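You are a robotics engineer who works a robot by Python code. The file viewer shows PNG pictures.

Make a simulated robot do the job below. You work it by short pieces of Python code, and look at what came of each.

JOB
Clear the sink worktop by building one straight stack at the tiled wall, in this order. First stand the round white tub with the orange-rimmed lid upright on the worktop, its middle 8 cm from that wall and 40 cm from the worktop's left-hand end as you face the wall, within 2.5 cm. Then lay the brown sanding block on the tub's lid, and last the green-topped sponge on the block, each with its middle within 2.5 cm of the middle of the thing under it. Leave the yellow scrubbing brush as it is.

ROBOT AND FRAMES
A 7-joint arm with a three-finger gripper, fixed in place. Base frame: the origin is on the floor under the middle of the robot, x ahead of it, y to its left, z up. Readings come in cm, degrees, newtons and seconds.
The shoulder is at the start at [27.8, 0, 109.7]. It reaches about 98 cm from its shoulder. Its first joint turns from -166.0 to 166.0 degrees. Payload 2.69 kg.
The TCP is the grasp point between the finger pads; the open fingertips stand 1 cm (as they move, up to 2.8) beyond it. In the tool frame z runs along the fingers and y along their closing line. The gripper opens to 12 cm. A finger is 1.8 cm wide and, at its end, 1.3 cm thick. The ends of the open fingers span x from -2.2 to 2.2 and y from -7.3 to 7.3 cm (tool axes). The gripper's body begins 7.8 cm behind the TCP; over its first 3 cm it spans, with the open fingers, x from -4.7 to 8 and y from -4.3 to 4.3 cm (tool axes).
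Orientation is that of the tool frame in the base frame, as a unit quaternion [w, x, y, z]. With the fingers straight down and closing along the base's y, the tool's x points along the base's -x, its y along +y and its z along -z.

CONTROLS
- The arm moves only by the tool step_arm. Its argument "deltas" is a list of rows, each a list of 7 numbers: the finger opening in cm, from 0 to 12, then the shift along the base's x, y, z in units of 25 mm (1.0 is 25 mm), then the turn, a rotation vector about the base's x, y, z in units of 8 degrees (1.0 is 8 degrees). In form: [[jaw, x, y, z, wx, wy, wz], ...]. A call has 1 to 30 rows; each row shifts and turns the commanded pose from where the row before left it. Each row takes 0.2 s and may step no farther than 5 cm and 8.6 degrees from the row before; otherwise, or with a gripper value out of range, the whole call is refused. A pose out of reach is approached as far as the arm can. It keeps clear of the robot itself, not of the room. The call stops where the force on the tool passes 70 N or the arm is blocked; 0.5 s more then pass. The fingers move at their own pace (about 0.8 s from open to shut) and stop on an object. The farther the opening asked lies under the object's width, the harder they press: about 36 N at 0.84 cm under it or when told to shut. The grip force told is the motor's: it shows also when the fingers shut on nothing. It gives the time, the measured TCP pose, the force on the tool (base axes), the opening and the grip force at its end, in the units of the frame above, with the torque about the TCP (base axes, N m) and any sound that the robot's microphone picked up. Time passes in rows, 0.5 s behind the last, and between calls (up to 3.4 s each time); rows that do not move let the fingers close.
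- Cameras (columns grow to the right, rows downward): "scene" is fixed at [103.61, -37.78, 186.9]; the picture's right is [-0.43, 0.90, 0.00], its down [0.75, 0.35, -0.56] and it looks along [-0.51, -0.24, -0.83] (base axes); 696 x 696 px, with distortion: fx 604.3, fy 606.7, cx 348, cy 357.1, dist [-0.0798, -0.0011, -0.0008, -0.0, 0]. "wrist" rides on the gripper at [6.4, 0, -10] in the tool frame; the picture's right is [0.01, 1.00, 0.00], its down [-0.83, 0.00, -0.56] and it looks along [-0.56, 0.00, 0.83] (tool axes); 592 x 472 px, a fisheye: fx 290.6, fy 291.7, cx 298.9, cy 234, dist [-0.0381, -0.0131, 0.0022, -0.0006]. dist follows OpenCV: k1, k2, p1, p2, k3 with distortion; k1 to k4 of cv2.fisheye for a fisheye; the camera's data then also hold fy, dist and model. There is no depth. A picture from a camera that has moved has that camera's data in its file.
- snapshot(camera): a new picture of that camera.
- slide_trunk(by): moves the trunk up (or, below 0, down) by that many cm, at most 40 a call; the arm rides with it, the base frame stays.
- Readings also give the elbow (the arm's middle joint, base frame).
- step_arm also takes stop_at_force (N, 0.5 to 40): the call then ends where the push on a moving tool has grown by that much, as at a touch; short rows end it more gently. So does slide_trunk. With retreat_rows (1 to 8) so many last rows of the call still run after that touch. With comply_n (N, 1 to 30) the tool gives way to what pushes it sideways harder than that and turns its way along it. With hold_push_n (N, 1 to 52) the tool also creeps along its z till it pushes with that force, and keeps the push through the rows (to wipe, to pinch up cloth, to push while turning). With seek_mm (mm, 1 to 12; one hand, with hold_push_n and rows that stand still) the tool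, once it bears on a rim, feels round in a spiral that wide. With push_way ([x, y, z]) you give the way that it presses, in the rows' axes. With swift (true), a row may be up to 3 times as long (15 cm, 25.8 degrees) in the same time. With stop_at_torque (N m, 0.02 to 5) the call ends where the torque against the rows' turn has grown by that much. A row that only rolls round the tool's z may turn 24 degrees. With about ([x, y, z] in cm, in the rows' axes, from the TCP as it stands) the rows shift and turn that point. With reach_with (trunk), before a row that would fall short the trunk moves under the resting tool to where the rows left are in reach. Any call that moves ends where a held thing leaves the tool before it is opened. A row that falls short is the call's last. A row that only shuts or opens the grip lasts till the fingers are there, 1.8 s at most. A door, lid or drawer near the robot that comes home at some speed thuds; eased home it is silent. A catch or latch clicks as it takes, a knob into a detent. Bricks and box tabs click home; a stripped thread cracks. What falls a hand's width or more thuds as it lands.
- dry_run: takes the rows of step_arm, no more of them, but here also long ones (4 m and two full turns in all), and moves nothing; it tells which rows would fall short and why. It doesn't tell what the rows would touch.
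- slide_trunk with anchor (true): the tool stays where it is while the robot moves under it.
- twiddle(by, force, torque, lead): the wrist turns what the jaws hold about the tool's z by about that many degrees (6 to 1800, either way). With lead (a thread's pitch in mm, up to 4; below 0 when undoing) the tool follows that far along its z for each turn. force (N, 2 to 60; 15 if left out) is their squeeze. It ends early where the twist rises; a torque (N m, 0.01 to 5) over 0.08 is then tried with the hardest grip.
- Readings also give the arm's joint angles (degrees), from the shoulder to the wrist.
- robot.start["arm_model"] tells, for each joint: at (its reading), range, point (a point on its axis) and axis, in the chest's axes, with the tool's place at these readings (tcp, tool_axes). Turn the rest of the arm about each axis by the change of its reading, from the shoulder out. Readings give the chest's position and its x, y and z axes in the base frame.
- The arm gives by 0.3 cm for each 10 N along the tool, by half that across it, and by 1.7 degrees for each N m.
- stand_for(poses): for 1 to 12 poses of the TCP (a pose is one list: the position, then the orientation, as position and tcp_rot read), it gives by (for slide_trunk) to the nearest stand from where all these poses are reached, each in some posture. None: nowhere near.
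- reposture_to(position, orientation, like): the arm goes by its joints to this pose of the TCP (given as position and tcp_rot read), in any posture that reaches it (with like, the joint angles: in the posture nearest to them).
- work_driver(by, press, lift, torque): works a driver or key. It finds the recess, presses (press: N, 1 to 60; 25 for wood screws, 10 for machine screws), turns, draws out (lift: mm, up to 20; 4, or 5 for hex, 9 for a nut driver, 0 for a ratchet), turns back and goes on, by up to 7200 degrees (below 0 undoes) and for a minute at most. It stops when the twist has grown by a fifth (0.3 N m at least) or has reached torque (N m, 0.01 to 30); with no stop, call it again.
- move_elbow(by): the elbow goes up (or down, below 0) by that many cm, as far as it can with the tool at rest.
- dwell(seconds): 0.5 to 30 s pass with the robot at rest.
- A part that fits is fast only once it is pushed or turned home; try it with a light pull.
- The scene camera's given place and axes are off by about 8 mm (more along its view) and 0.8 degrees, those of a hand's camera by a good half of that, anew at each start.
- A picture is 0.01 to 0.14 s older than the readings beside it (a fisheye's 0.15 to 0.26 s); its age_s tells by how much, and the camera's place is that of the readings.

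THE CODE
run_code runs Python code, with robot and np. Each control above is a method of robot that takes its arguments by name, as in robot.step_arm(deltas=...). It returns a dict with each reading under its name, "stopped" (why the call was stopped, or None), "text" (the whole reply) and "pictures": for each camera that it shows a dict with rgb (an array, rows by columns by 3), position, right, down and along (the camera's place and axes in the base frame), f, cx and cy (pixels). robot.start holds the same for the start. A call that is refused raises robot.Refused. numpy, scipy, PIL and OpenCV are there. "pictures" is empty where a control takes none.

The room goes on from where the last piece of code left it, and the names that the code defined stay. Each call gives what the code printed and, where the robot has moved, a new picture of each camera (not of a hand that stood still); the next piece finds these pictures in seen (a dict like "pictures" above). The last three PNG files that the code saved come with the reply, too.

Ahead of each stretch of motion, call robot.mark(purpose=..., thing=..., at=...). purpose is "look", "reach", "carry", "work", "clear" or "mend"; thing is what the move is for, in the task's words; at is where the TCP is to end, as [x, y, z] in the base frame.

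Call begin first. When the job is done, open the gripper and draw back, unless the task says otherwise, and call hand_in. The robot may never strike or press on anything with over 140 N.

Request:
begin()

```text
The code runs in /workdir/runs/start0.
t: 0.0
position: [30.71, -30.69, 125.4]
tcp_rot: [-0.001, 0.0, 1.0, 0.0]
contact_force: [0.9, -0.8, -0.4]
torque: [-0.04, -0.02, -0.01]
opening: 12.02
gripper_force: 0.1
joint angles: [67.8, -12.2, -13.5, 107.9, -2.8, 83.9, -80.7]
elbow: [25.48, 4.03, 148.75]
trunk travel left (down, up): [-39.4, 19.2]
chest position: [27.89, -0.0, 109.63]
chest axes: [[1.0, 0.0004, -0.0006], [-0.0004, 1.0, 0.0001], [0.0006, -0.0001, 1.0]]
at 0 s; pictures: scene, wrist
```

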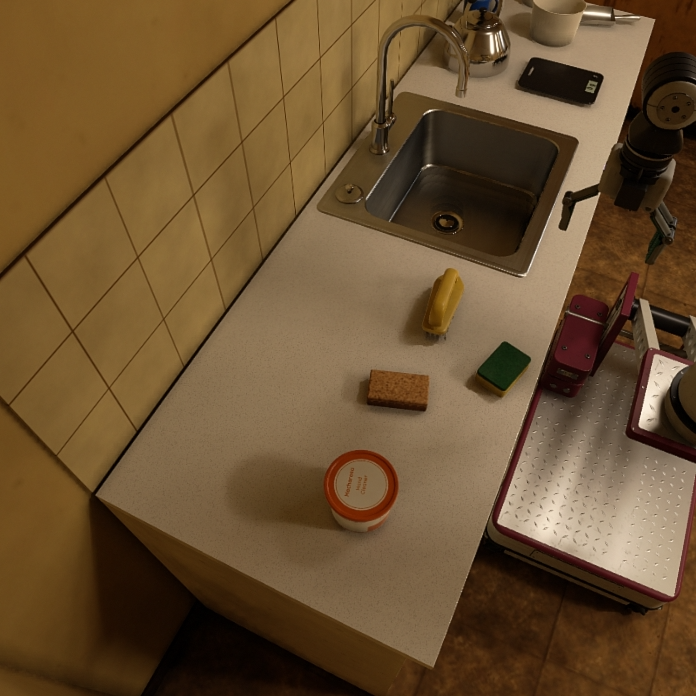

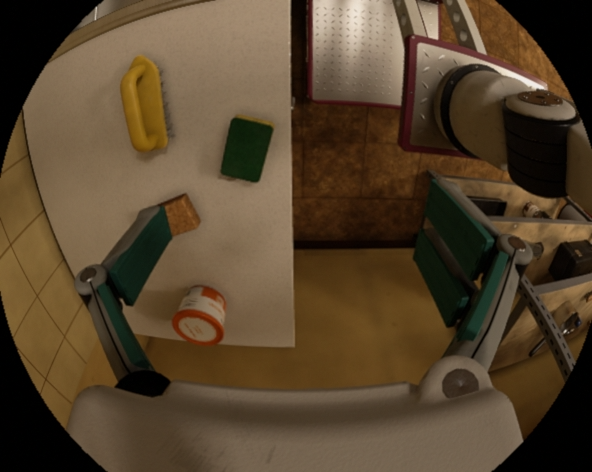

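```python
import cv2, json
from PIL import Image
s=robot.start
print(s.keys())
for k,v in s.items():
    if k not in('pictures',): print(k,v)
for c,p in s['pictures'].items():
    print(c,{k:(v if k!='rgb' else v.shape) for k,v in p.items()})
P0=s['pictures']
Image.fromarray(P0['scene']['rgb']).resize((1392,1392),Image.LANCZOS).save('scene0.png')
Image.fromarray(P0['wrist']['rgb']).resize((1776,1416),Image.LANCZOS).save('wrist0.png')
```

```text
dict_keys(['stopped', 'text', 't', 'position', 'tcp_rot', 'contact_force', 'torque', 'opening', 'gripper_force', 'joint angles', 'elbow', 'trunk travel left (down, up)', 'chest position', 'chest axes', 'pictures', 'arm_model'])
stopped None
text t: 0.0
position: [30.71, -30.69, 125.4]
tcp_rot: [-0.001, 0.0, 1.0, 0.0]
contact_force: [0.9, -0.8, -0.4]
torque: [-0.04, -0.02, -0.01]
opening: 12.02
gripper_force: 0.1
joint angles: [67.8, -12.2, -13.5, 107.9, -2.8, 83.9, -80.7]
elbow: [25.48, 4.03, 148.75]
trunk travel left (down, up): [-39.4, 19.2]
chest position: [27.89, -0.0, 109.63]
chest axes: [[1.0, 0.0004, -0.0006], [-0.0004, 1.0, 0.0001], [0.0006, -0.0001, 1.0]]
t 0.0
position [30.71, -30.69, 125.4]
tcp_rot [-0.001, 0.0, 1.0, 0.0]
contact_force [0.9, -0.8, -0.4]
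torque [-0.04, -0.02, -0.01]
opening 12.02
gripper_force 0.1
joint angles [67.8, -12.2, -13.5, 107.9, -2.8, 83.9, -80.7]
elbow [25.48, 4.03, 148.75]
trunk travel left (down, up) [-39.4, 19.2]
chest position [27.89, -0.0, 109.63]
chest axes [[1.0, 0.0004, -0.0006], [-0.0004, 1.0, 0.0001], [0.0006, -0.0001, 1.0]]
arm_model {'at': [67.83, -12.2, -13.47, 107.93, -2.83, 83.95, -80.73], 'range': [[-164.0, 164.0], [-84.0, 118.0], [-147.0, 147.0], [2.0, 147.0], [-164.0, 164.0], [-115.0, 115.0], [-172.0, 172.0]], 'point': [[-0.05, 0.01, -15.64], [-0.06, 0.01, 0.14], [-1.01, 2.32, 11.64], [-2.66, 3.96, 39.26], [-1.0, -7.39, 41.92], [2.8, -30.6, 39.43], [2.81, -30.6, 32.43]], 'axis': [[0.0006, -0.0001, -1.0], [0.9261, 0.3773, 0.0005], [-0.0803, 0.1958, 0.9774], [0.9865, 0.1561, 0.0497], [0.1606, -0.9814, -0.1052], [0.9869, 0.1614, 0.0006], [0.0007, -0.0001, -1.0]], 'slides': [False, False, False, False, False, False, False], 'tcp': [2.82, -30.6, 15.89], 'tool_axes': [[-1.0, -0.0003, -0.0007], [-0.0003, 1.0, -0.0001], [0.0007, -0.0001, -1.0]]}
scene {'position': array([103.61, -37.78, 186.9 ]), 'right': array([-0.4278,  0.9039,  0.    ]), 'down': array([ 0.7489,  0.3544, -0.56  ]), 'along': array([-0.5062, -0.2395, -0.8285]), 'f': 604.3, 'cx': 348.0, 'cy': 357.1, 'fy': 606.7, 'dist': array([-0.0798, -0.0011, -0.0008, -0.    ,  0.    ]), 'model': 'radial', 'age_s': 0.099, 'rgb': (696, 696, 3)}
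wrist {'position': array([ 24.28, -30.61, 135.24]), 'right': array([-0.0054,  1.    ,  0.0014]), 'down': array([0.8318, 0.0038, 0.5551]), 'along': array([ 0.5551,  0.0042, -0.8318]), 'f': 290.6, 'cx': 298.9, 'cy': 234.0, 'fy': 291.7, 'dist': array([-0.0381, -0.0131,  0.0022, -0.0006]), 'model': 'fisheye', 'age_s': 0.206, 'rgb': (472, 592, 3)}
at 0 s; pictures: scene0.png, wrist0.png
```

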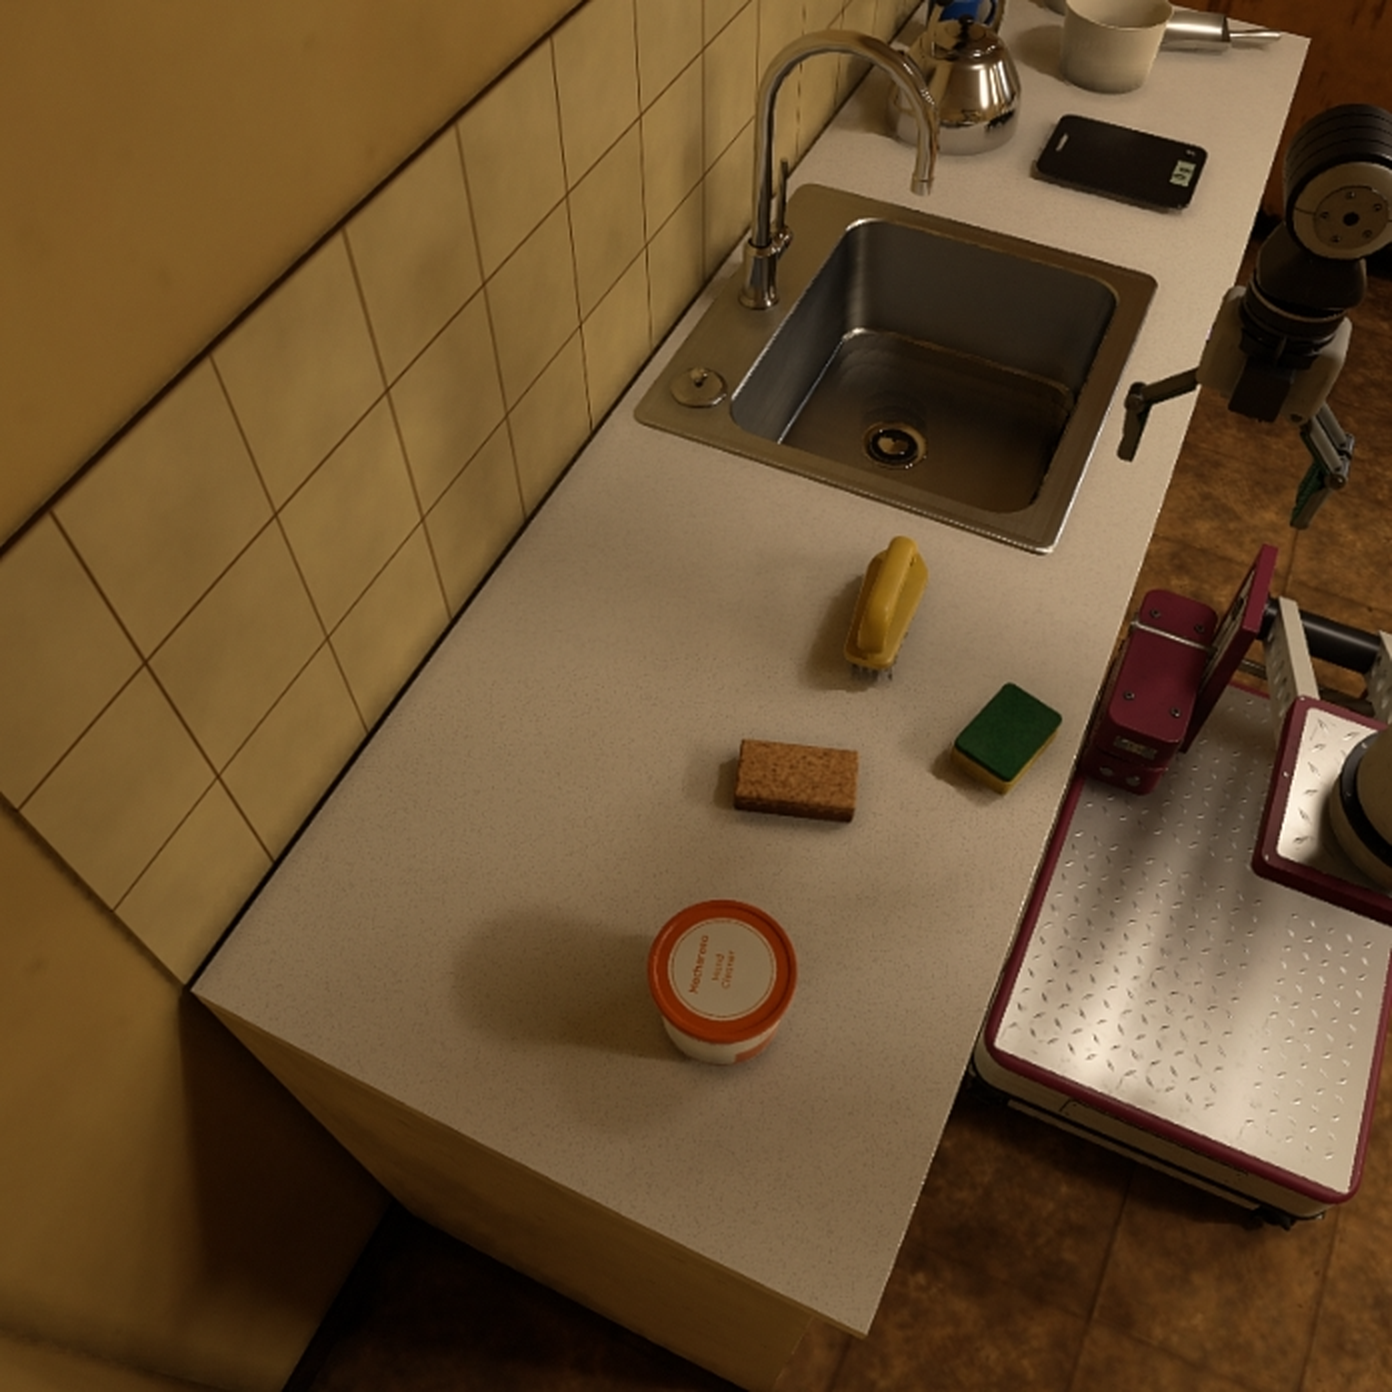

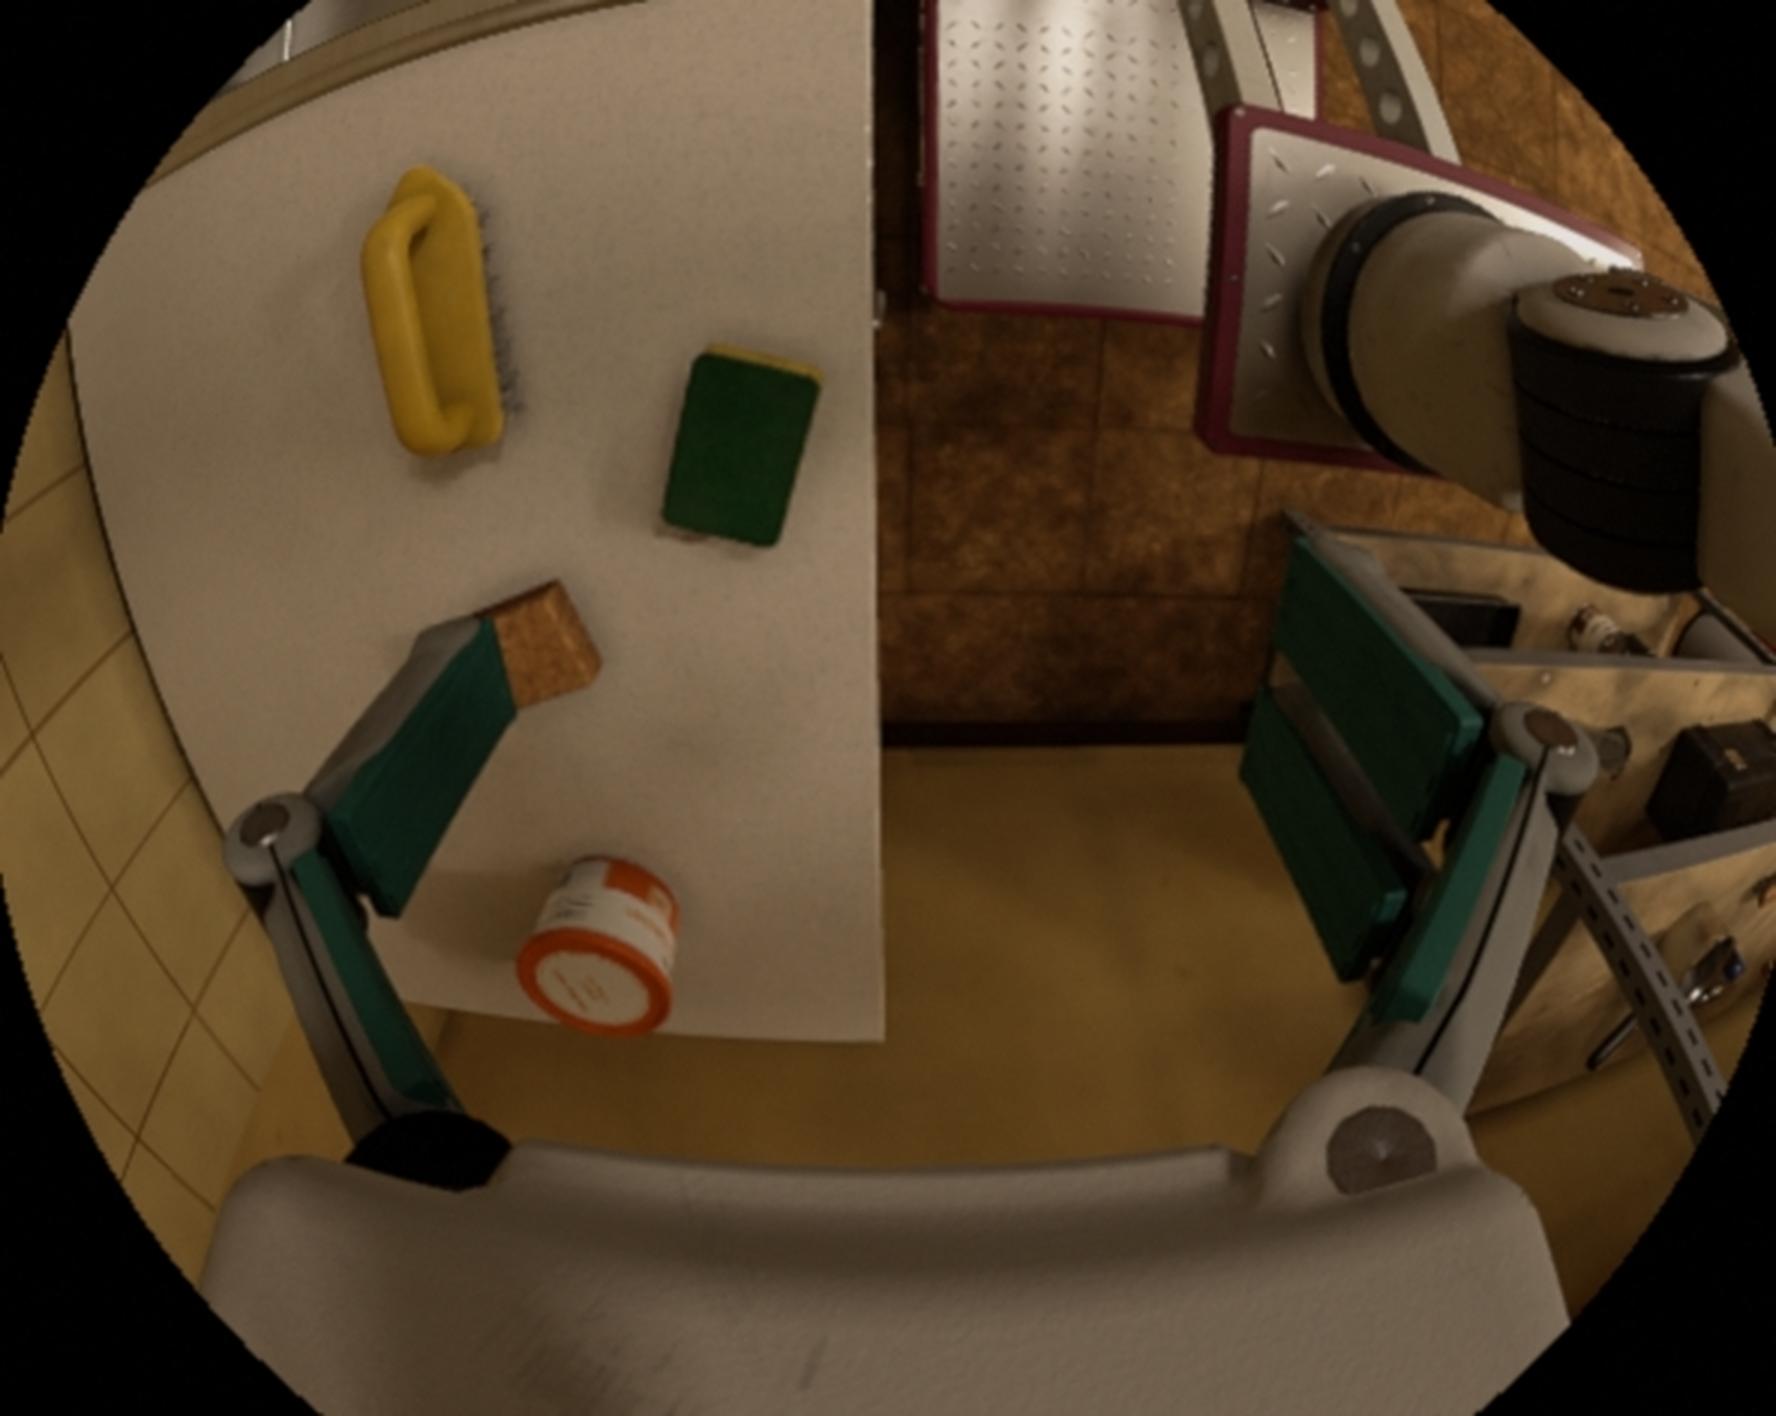

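```python
from scipy.optimize import least_squares
from scipy.spatial.transform import Rotation as Rot
def K(p): return np.array([[p['f'],0,p['cx']],[0,p['fy'],p['cy']],[0,0,1.]])
def Rm(p): return np.array([p['right'],p['down'],p['along']]).T
def ray(p,uv):
    a=np.array(uv,float).reshape(-1,1,2)
    if p['model']=='fisheye': n=cv2.fisheye.undistortPoints(a,K(p),np.array(p['dist'],float)[:4])
    else: n=cv2.undistortPointsIter(a,K(p),np.array(p['dist'],float),None,None,(3,50,1e-9)) if hasattr(cv2,'undistortPointsIter') else cv2.undistortPoints(a,K(p),np.array(p['dist'],float))
    n=n.reshape(-1,2); d=np.c_[n,np.ones(len(n))]@Rm(p).T
    d/=np.linalg.norm(d,axis=1)[:,None]
    return d if np.ndim(uv)>1 else d[0]
def proj(p,X):
    Xc=(np.atleast_2d(X)-p['position'])@Rm(p)
    if p['model']=='fisheye':
        r=np.hypot(Xc[:,0],Xc[:,1]); th=np.arctan2(r,Xc[:,2]); k=p['dist']
        td=th*(1+k[0]*th**2+k[1]*th**4+k[2]*th**6+k[3]*th**8)
        u=np.c_[p['f']*td*Xc[:,0]/r+p['cx'],p['fy']*td*Xc[:,1]/r+p['cy']]
    else:
        u=cv2.projectPoints(Xc.reshape(-1,1,3),np.zeros(3),np.zeros(3),K(p),np.array(p['dist'],float))[0].reshape(-1,2)
    return u if np.ndim(X)>1 else u[0]
def onz(p,uv,z):
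    d=np.atleast_2d(ray(p,uv)); X=p['position']+d*((z-p['position'][2])/d[:,2])[:,None]
    return X if np.ndim(uv)>1 else X[0]
def tri(obs):
    A=np.zeros((3,3));b=np.zeros(3)
    for p,uv in obs:
        d=ray(p,uv);M=np.eye(3)-np.outer(d,d);A+=M;b+=M@p['position']
    X=np.linalg.solve(A,b)
    return X,[np.linalg.norm(np.cross(X-p['position'],ray(p,uv))) for p,uv in obs]
def crop(p,box,sc,name,gain=1.0,pts=None,grid=10):
    x0,y0,x1,y1=box
    im=p['rgb'][y0:y1,x0:x1].astype(np.float32)
    im=np.clip(im*gain,0,255).astype(np.uint8)
    im=cv2.resize(im,None,fx=sc,fy=sc,interpolation=cv2.INTER_CUBIC)
    if grid:
        for x in range((x0//grid+1)*grid,x1,grid):
            X=int((x-x0+.5)*sc);cv2.line(im,(X,0),(X,8),(0,255,255),1);cv2.putText(im,str(x),(X-12,20),0,.35,(0,255,255))
            for y in range((y0//grid+1)*grid,y1,grid):
                cv2.circle(im,(X,int((y-y0+.5)*sc)),1,(0,255,255),-1)
        for y in range((y0//grid+1)*grid,y1,grid):
            Y=int((y-y0+.5)*sc);cv2.line(im,(0,Y),(8,Y),(0,255,255),1);cv2.putText(im,str(y),(10,Y+4),0,.35,(0,255,255))
    if pts is not None:
        for u in pts: cv2.circle(im,(int((u[0]-x0+.5)*sc),int((u[1]-y0+.5)*sc)),2,(255,0,255),-1)
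    Image.fromarray(im).save(name)
S0,W0=P0['scene'],P0['wrist']
f2=lambda u:((u[0]+.5)/2-.5,(u[1]+.5)/2-.5)
f3=lambda u:((u[0]+.5)/3-.5,(u[1]+.5)/3-.5)
for n,a,b in [('corner',(868,1336),(884,1041)),('lid',(722,970),(594,985)),('sponge top',(1007,733),(741,450)),('block c1',(858,751),(556,583)),('block c2',(854,812),(594,680))]:
    print(n,tri([(S0,f2(a)),(W0,f3(b))]))
crop(S0,(310,330,550,545),6,'a.png',1.4)
crop(W0,(140,100,320,360),6,'b.png',1.4)
```

```text
corner (array([ 88.76072565, -31.27572774,  91.73480918]), [np.float64(0.11942090589246654), np.float64(0.11942090589247341)])
lid (array([ 70.93742436, -51.15048831, 100.31814778]), [np.float64(0.0684738456122559), np.float64(0.06847384561223793)])
sponge top (array([ 36.72352967, -37.99857472,  94.46469772]), [np.float64(0.15225193188895256), np.float64(0.15225193188896696)])
block c1 (array([ 44.03175345, -49.58492457,  93.7482391 ]), [np.float64(0.09029443366329995), np.float64(0.09029443366329452)])
block c2 (array([ 50.2138911 , -47.88260154,  94.12320107]), [np.float64(0.23470068143529385), np.float64(0.23470068143530023)])
at 0 s; pictures: a.png, b.png
```

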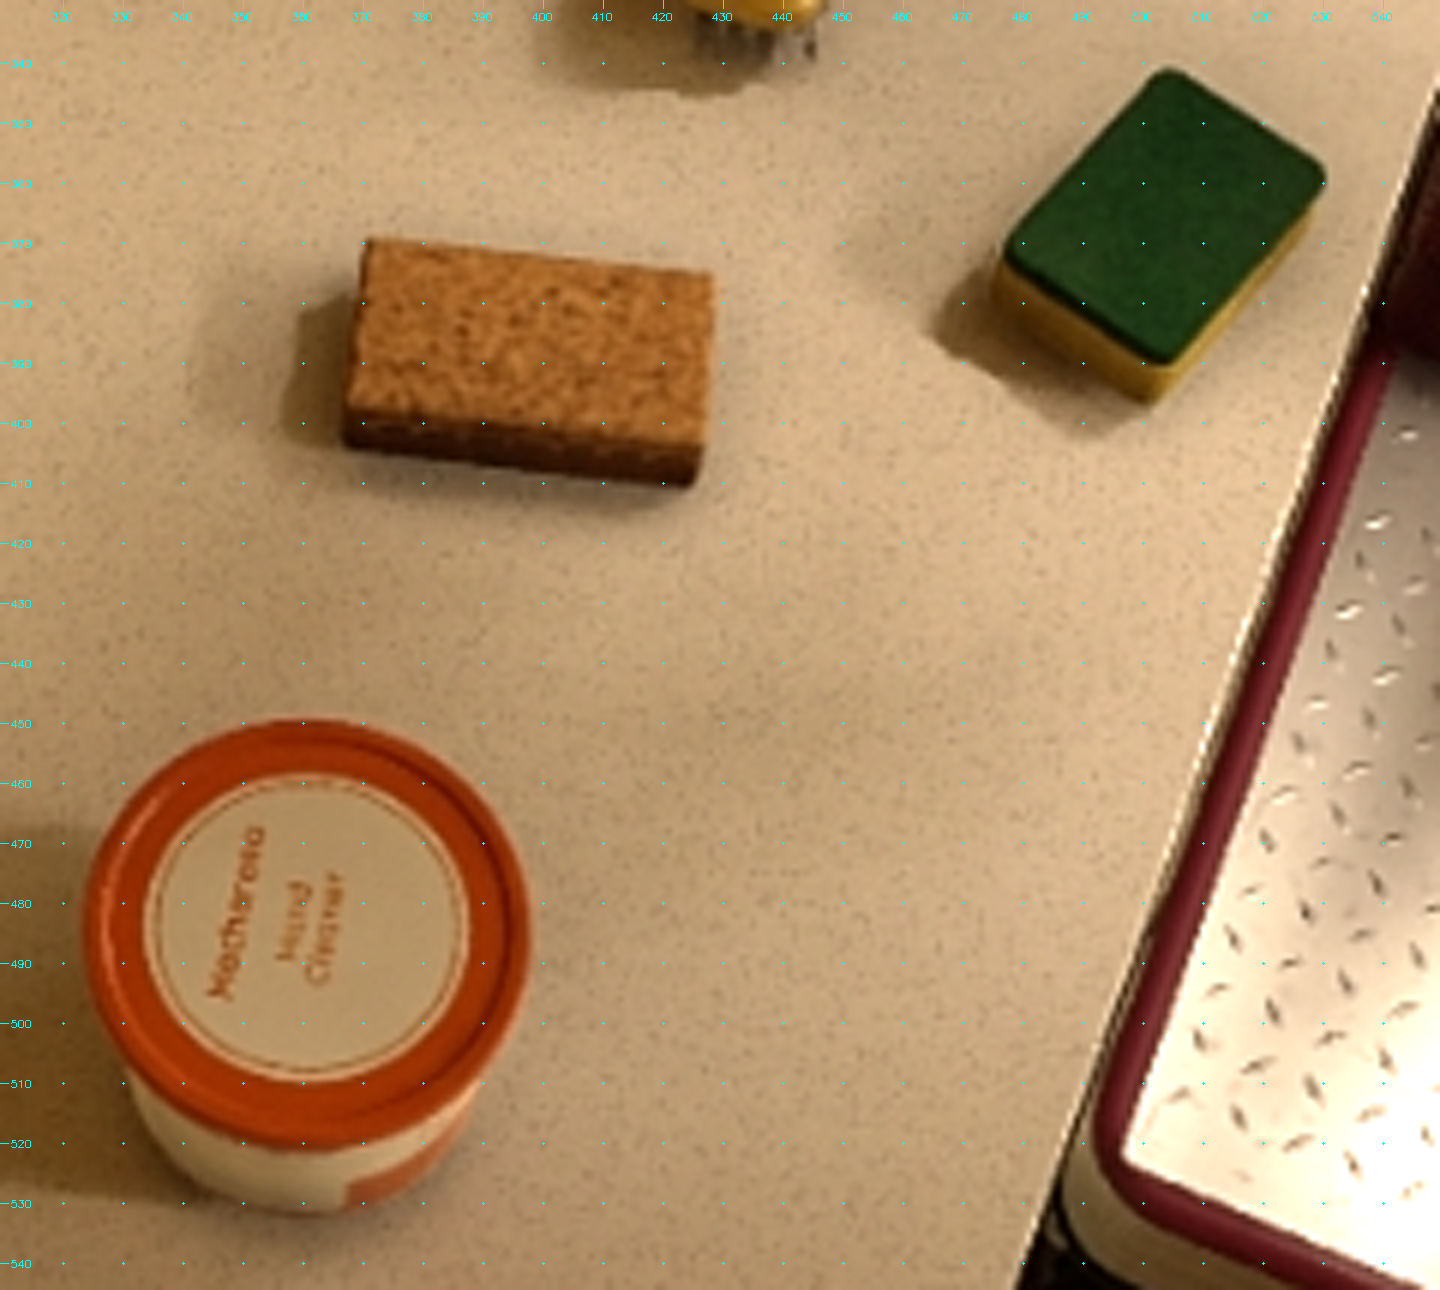

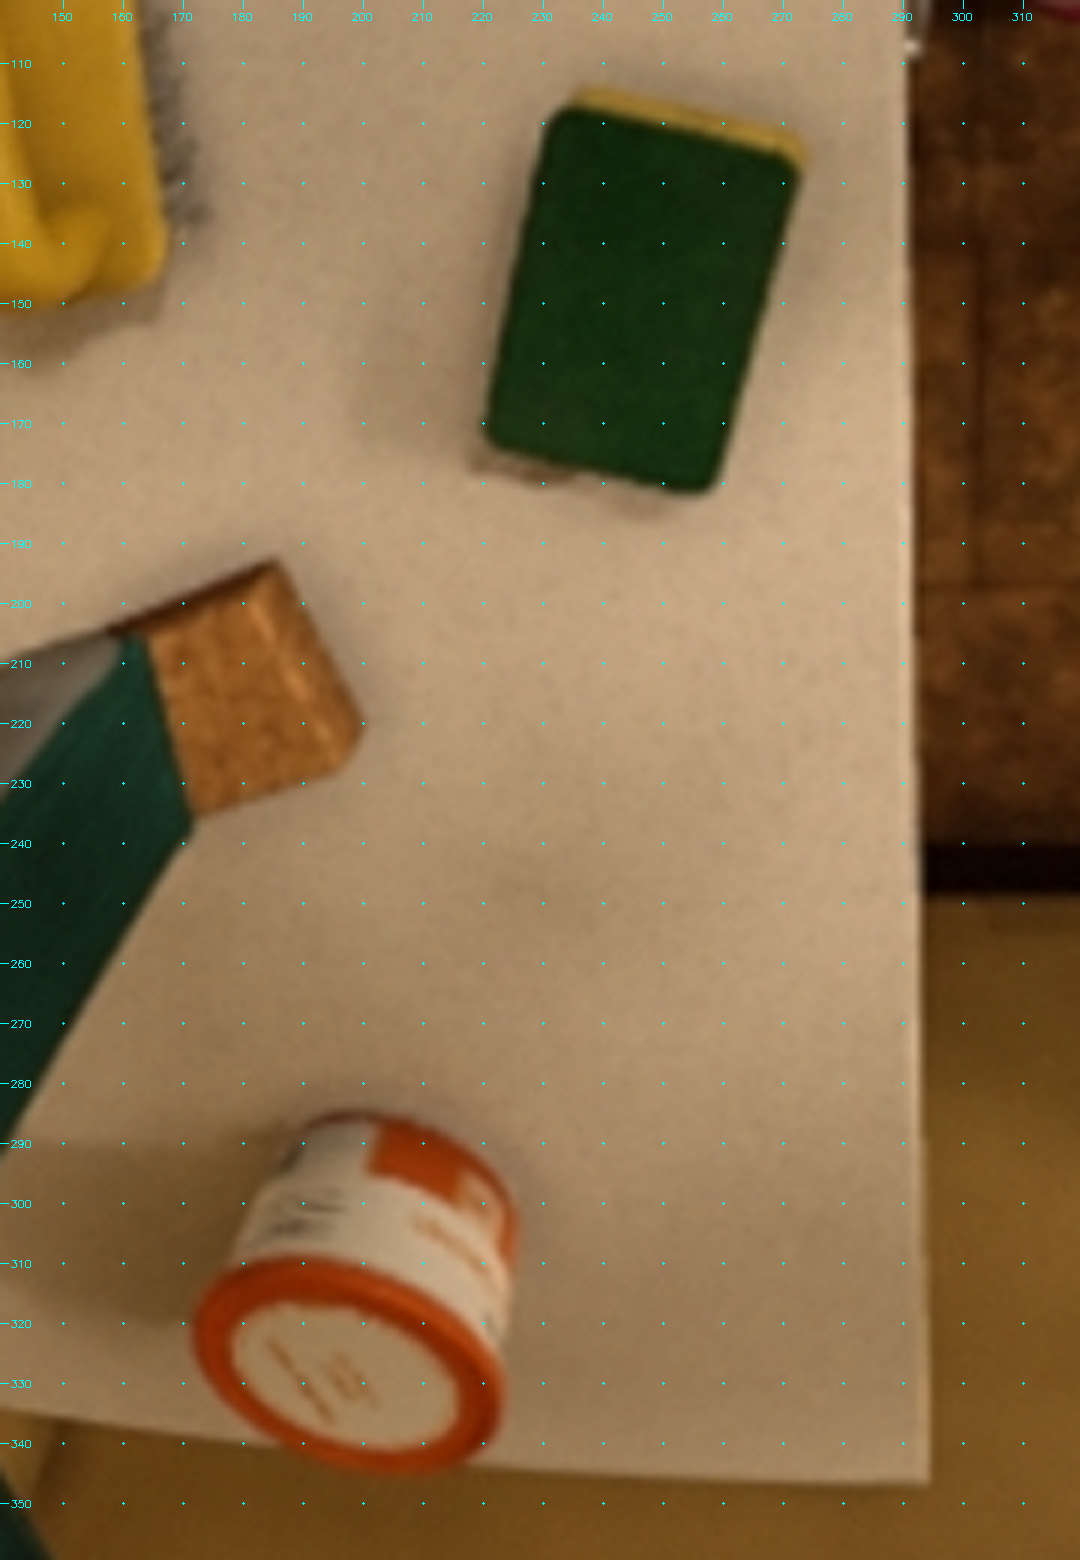

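```python
from scipy.ndimage import map_coordinates, gaussian_filter
def samp(img,pts): return map_coordinates(img,[pts[:,1],pts[:,0]],order=1)
def radial_edge(img,c,r0,r1,sign,angs,e=(1,1,0)):
    out=[]
    for a in angs:
        d=np.array([np.cos(a),np.sin(a)]); rs=np.arange(r0,r1,.1)
        v=samp(img,c+rs[:,None]*d); g=np.gradient(gaussian_filter(v,5))*sign
        out.append(c+rs[np.argmax(g)]*d)
    return np.array(out)
A=np.radians(np.arange(0,360,6))
sb=S0['rgb'][:,:,1].astype(float); wb=W0['rgb'][:,:,1].astype(float)
s_in=radial_edge(sb,np.array([360.7,484]),24,30,-1,A); s_out=radial_edge(sb,np.array([360.7,485]),32,40,1,A)
w_in=radial_edge(wb,np.array([197,329.]),9,22,-1,A); w_out=[]
def fitc(obs,x0):
    def r(x):
        return np.concatenate([np.linalg.norm(onz(p,u,x[2])[:,:2]-x[:2],axis=1)-x[3] for p,u in obs])
    o=least_squares(r,x0,loss='soft_l1',f_scale=.05);return o.x,np.std(o.fun)
print(fitc([(S0,s_in),(W0,w_in)],[71,-51,100,4]))
def fitz(p,u,z):
    X=onz(p,u,z)[:,:2]
    o=least_squares(lambda x:np.linalg.norm(X-x[:2],axis=1)-x[2],[*X.mean(0),4],loss='soft_l1',f_scale=.05);return o.x.round(2),np.std(o.fun).round(3)
for z in (99,100,100.5,101): print(z,fitz(S0,s_in,z),fitz(W0,w_in,z),fitz(S0,s_out,z))
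for z in (90,91,92):
    print(z)
    for n,u in [('wall corner',(192,992)),('front corner',(868,1336)),('wall2',(450,632)),('wall3',(700,300)),('far front',(1310,38)),('front mid',(1140,570))]:
        print('  ',n,onz(S0,f2(u),z).round(1))
    for n,u in [('w corner',(884,1041)),('w edge',(872,100)),('w wall',(70,330)),('w wall',(135,630)),('w wall',(222,840)),('w end',(420,1003))]:
        print('  ',n,onz(W0,f3(u),z).round(1))
crop(S0,(60,420,180,540),10,'a.png',1.6)
crop(S0,(540,150,696,290),8,'b.png',2.2)
crop(W0,(0,80,160,400),5,'c.png',1.6)
```

```text
(array([ 70.94366406, -51.15013289, 100.77198577,   4.11973708]), np.float64(0.08074051322431104))
99 (array([ 70.28, -51.38,   4.21]), np.float64(0.016)) (array([ 73.27, -52.35,   4.32]), np.float64(0.075)) (array([ 70.39, -51.35,   5.83]), np.float64(0.204))
100 (array([ 70.66, -51.22,   4.17]), np.float64(0.016)) (array([ 71.92, -51.75,   4.2 ]), np.float64(0.073)) (array([ 70.77, -51.2 ,   5.77]), np.float64(0.202))
100.5 (array([ 70.85, -51.14,   4.14]), np.float64(0.015)) (array([ 71.24, -51.45,   4.14]), np.float64(0.072)) (array([ 70.96, -51.12,   5.73]), np.float64(0.201))
101 (array([ 71.04, -51.07,   4.12]), np.float64(0.015)) (array([ 70.57, -51.15,   4.08]), np.float64(0.071)) (array([ 71.15, -51.04,   5.7 ]), np.float64(0.2))
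90
   wall corner [ 88.5 -92.5  90. ]
   front corner [ 88.5 -31.   90. ]
   wall2 [ 46.  -92.8  90. ]
   wall3 [-13.1 -92.5  90. ]
   far front [-123.8  -30.9   90. ]
   front mid [  7.4 -31.   90. ]
   w corner [ 91.3 -31.4  90. ]
   w edge [ 19.  -31.8  90. ]
   w wall [ 19.9 -95.2  90. ]
   w wall [ 47.3 -95.4  90. ]
   w wall [ 70.7 -96.1  90. ]
   w end [ 91.6 -79.3  90. ]
91
   wall corner [ 88.7 -91.9  91. ]
   front corner [ 88.7 -31.1  91. ]
   wall2 [ 46.6 -92.2  91. ]
   wall3 [-11.9 -92.   91. ]
   far front [-121.5  -31.    91. ]
   front mid [  8.4 -31.   91. ]
   w corner [ 89.8 -31.4  91. ]
   w edge [ 19.1 -31.8  91. ]
   w wall [ 20.  -93.7  91. ]
   w wall [ 46.8 -94.   91. ]
   w wall [ 69.7 -94.6  91. ]
   w end [ 90.1 -78.2  91. ]
92
   wall corner [ 88.8 -91.4  92. ]
   front corner [ 88.8 -31.2  92. ]
   wall2 [ 47.2 -91.7  92. ]
   wall3 [-10.7 -91.4  92. ]
   far front [-119.1  -31.    92. ]
   front mid [  9.4 -31.1  92. ]
   w corner [ 88.4 -31.4  92. ]
   w edge [ 19.2 -31.8  92. ]
   w wall [ 20.1 -92.3  92. ]
   w wall [ 46.3 -92.5  92. ]
   w wall [ 68.7 -93.2  92. ]
   w end [ 88.6 -77.1  92. ]
at 0 s; pictures: a.png, b.png, c.png
```

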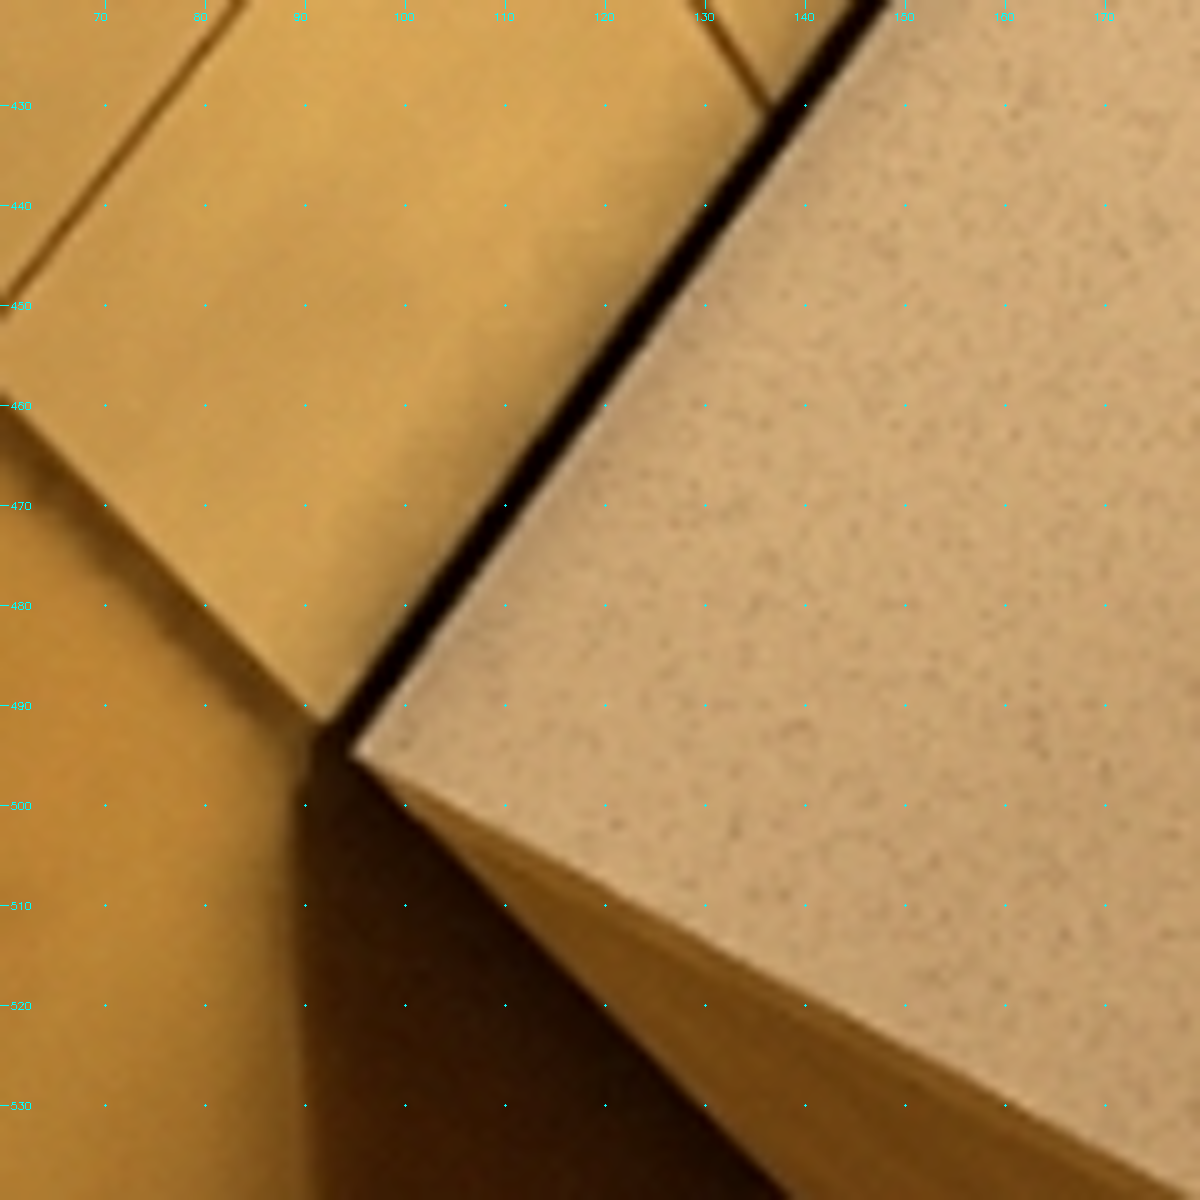

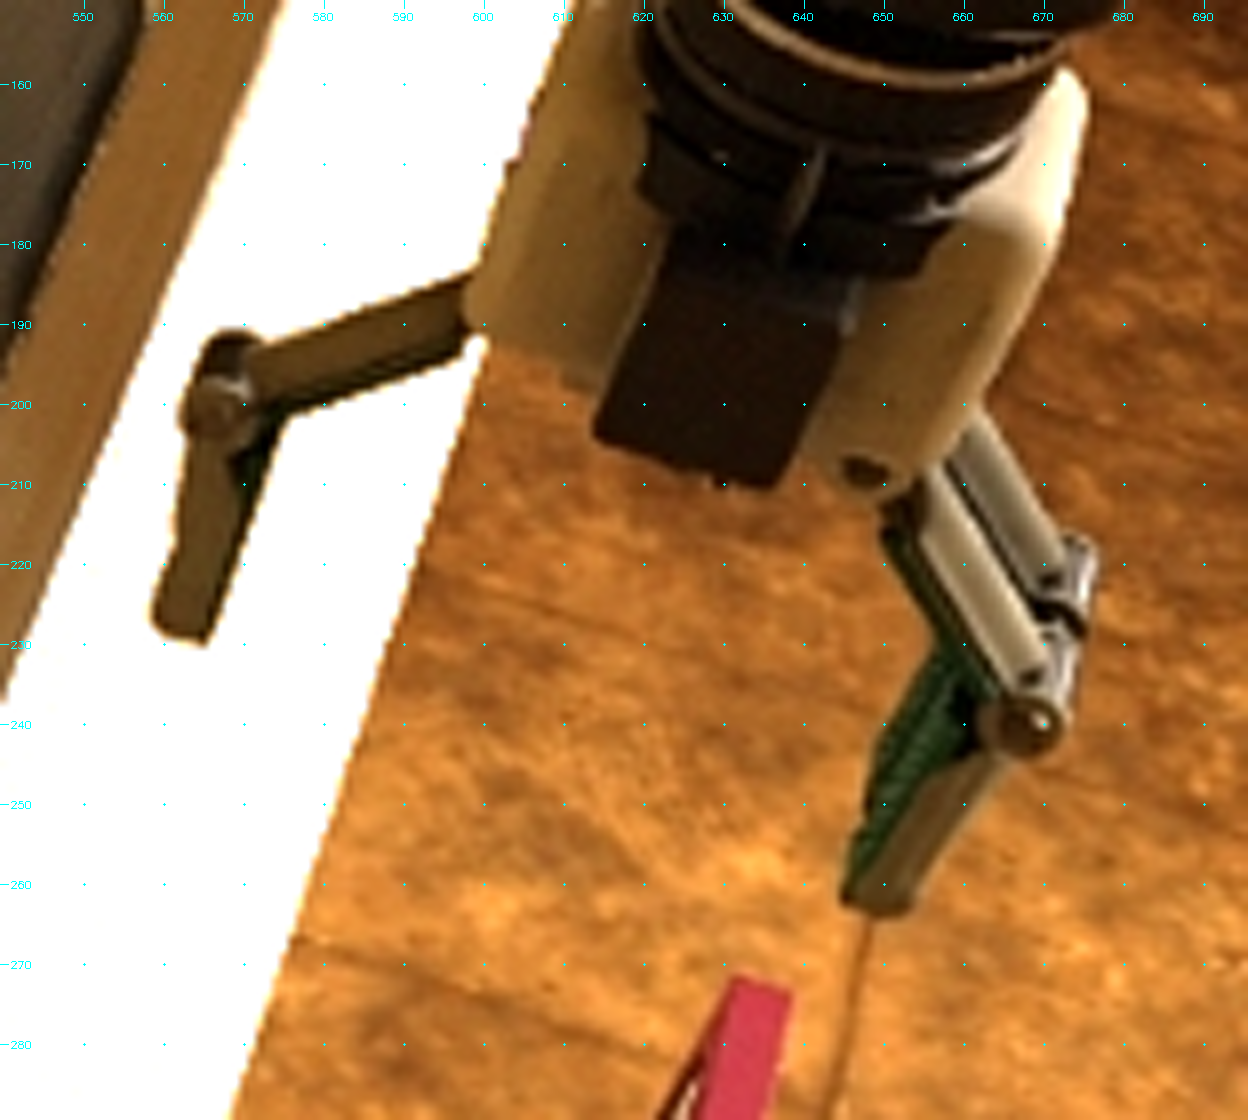

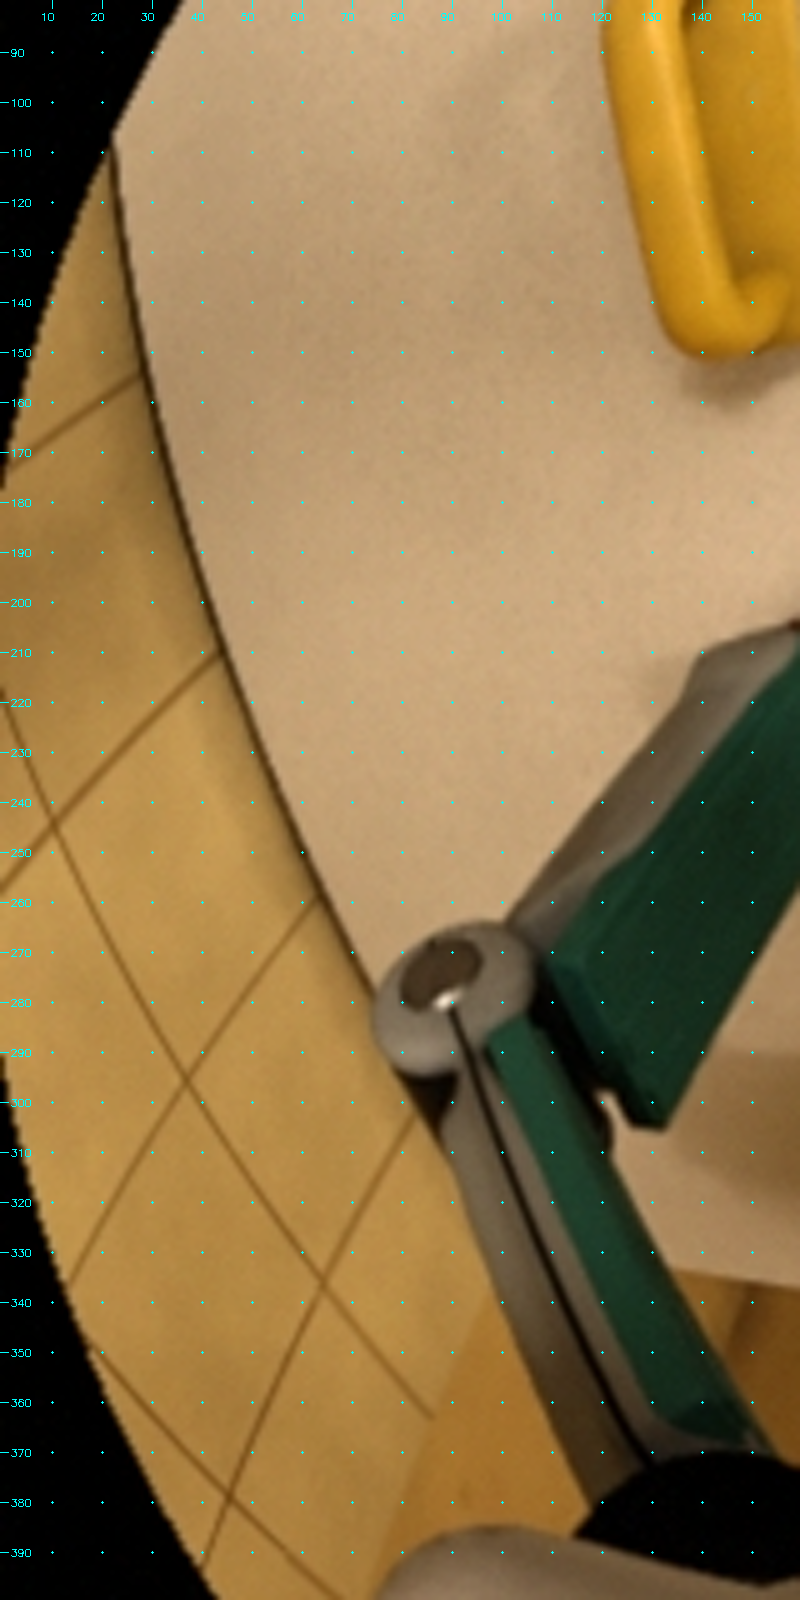

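```python
def q2R(q): return Rot.from_quat([q[1],q[2],q[3],q[0]])
def R2q(R): x,y,z,w=R.as_quat(); return [float(w),float(x),float(y),float(z)]
def ori(az,tilt):
    return Rot.from_euler('z',az,degrees=True)*Rot.from_euler('y',180-tilt,degrees=True)
print(ori(-76,40).as_matrix().round(2))
AM=s['arm_model'];CH=np.array(s['chest position'])
def fk(q,full=False):
    R=np.eye(3);t=np.zeros(3);pts=[]
    for i in range(7):
        p=np.array(AM['point'][i]);a=np.array(AM['axis'][i]);a=a/np.linalg.norm(a)
        pts.append(R@p+t+CH)
        Ri=Rot.from_rotvec(a*np.radians(q[i]-AM['at'][i])).as_matrix()
        t=t+R@(p-Ri@p);R=R@Ri
    out=(R@np.array(AM['tcp'])+t+CH,R@np.array(AM['tool_axes']).T)
    return out+(pts,) if full else out
for j4 in (2,10,20,30,40,50):
    q=list(AM['at']);q[3]=j4;pts=fk(q,True)[2];print(j4,np.linalg.norm(pts[5]-pts[1]).round(1))
for tilt in (30,35,40,45):
    print(tilt,robot.stand_for(poses=[[48.8,-84.5,99.7]+R2q(ori(-76,tilt)),[48.5,-83.2,104.4]+R2q(ori(-76,tilt)),[48.5,-83.2,110]+R2q(ori(-76,tilt))])['text'])
Rt=q2R(s['tcp_rot']).as_matrix();pt=np.array(s['position'])
print((W0['position']-pt)@Rt, Rt.T@Rm(W0))
pts=[]
for x,y in [(.9,-6),(-.9,-6),(2.2,6),(.4,6),(-.4,6),(-2.2,6)]:
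    for z in np.arange(1,-3.1,-.5): pts.append(pt+Rt@np.array([x,y,z]))
u=proj(W0,np.array(pts))
crop(W0,(60,180,200,330),8,'a.png',2.2,u)
crop(W0,(400,160,545,345),8,'b.png',3,u)
```

```text
[[-0.19  0.97  0.16]
 [ 0.74  0.24 -0.62]
 [-0.64  0.   -0.77]]
2 74.1
10 74.4
20 74.2
30 73.5
40 72.2
50 70.3
30 by: None
35 by: None
40 by: None
45 by: None
[ 6.44966712  0.08       -9.82712033] [[ 0.00540279 -0.83068814 -0.55676249]
 [ 1.          0.0038      0.0042    ]
 [-0.0013892  -0.55676249  0.83068814]]
at 0 s; pictures: scene, wrist, a.png, b.png
```

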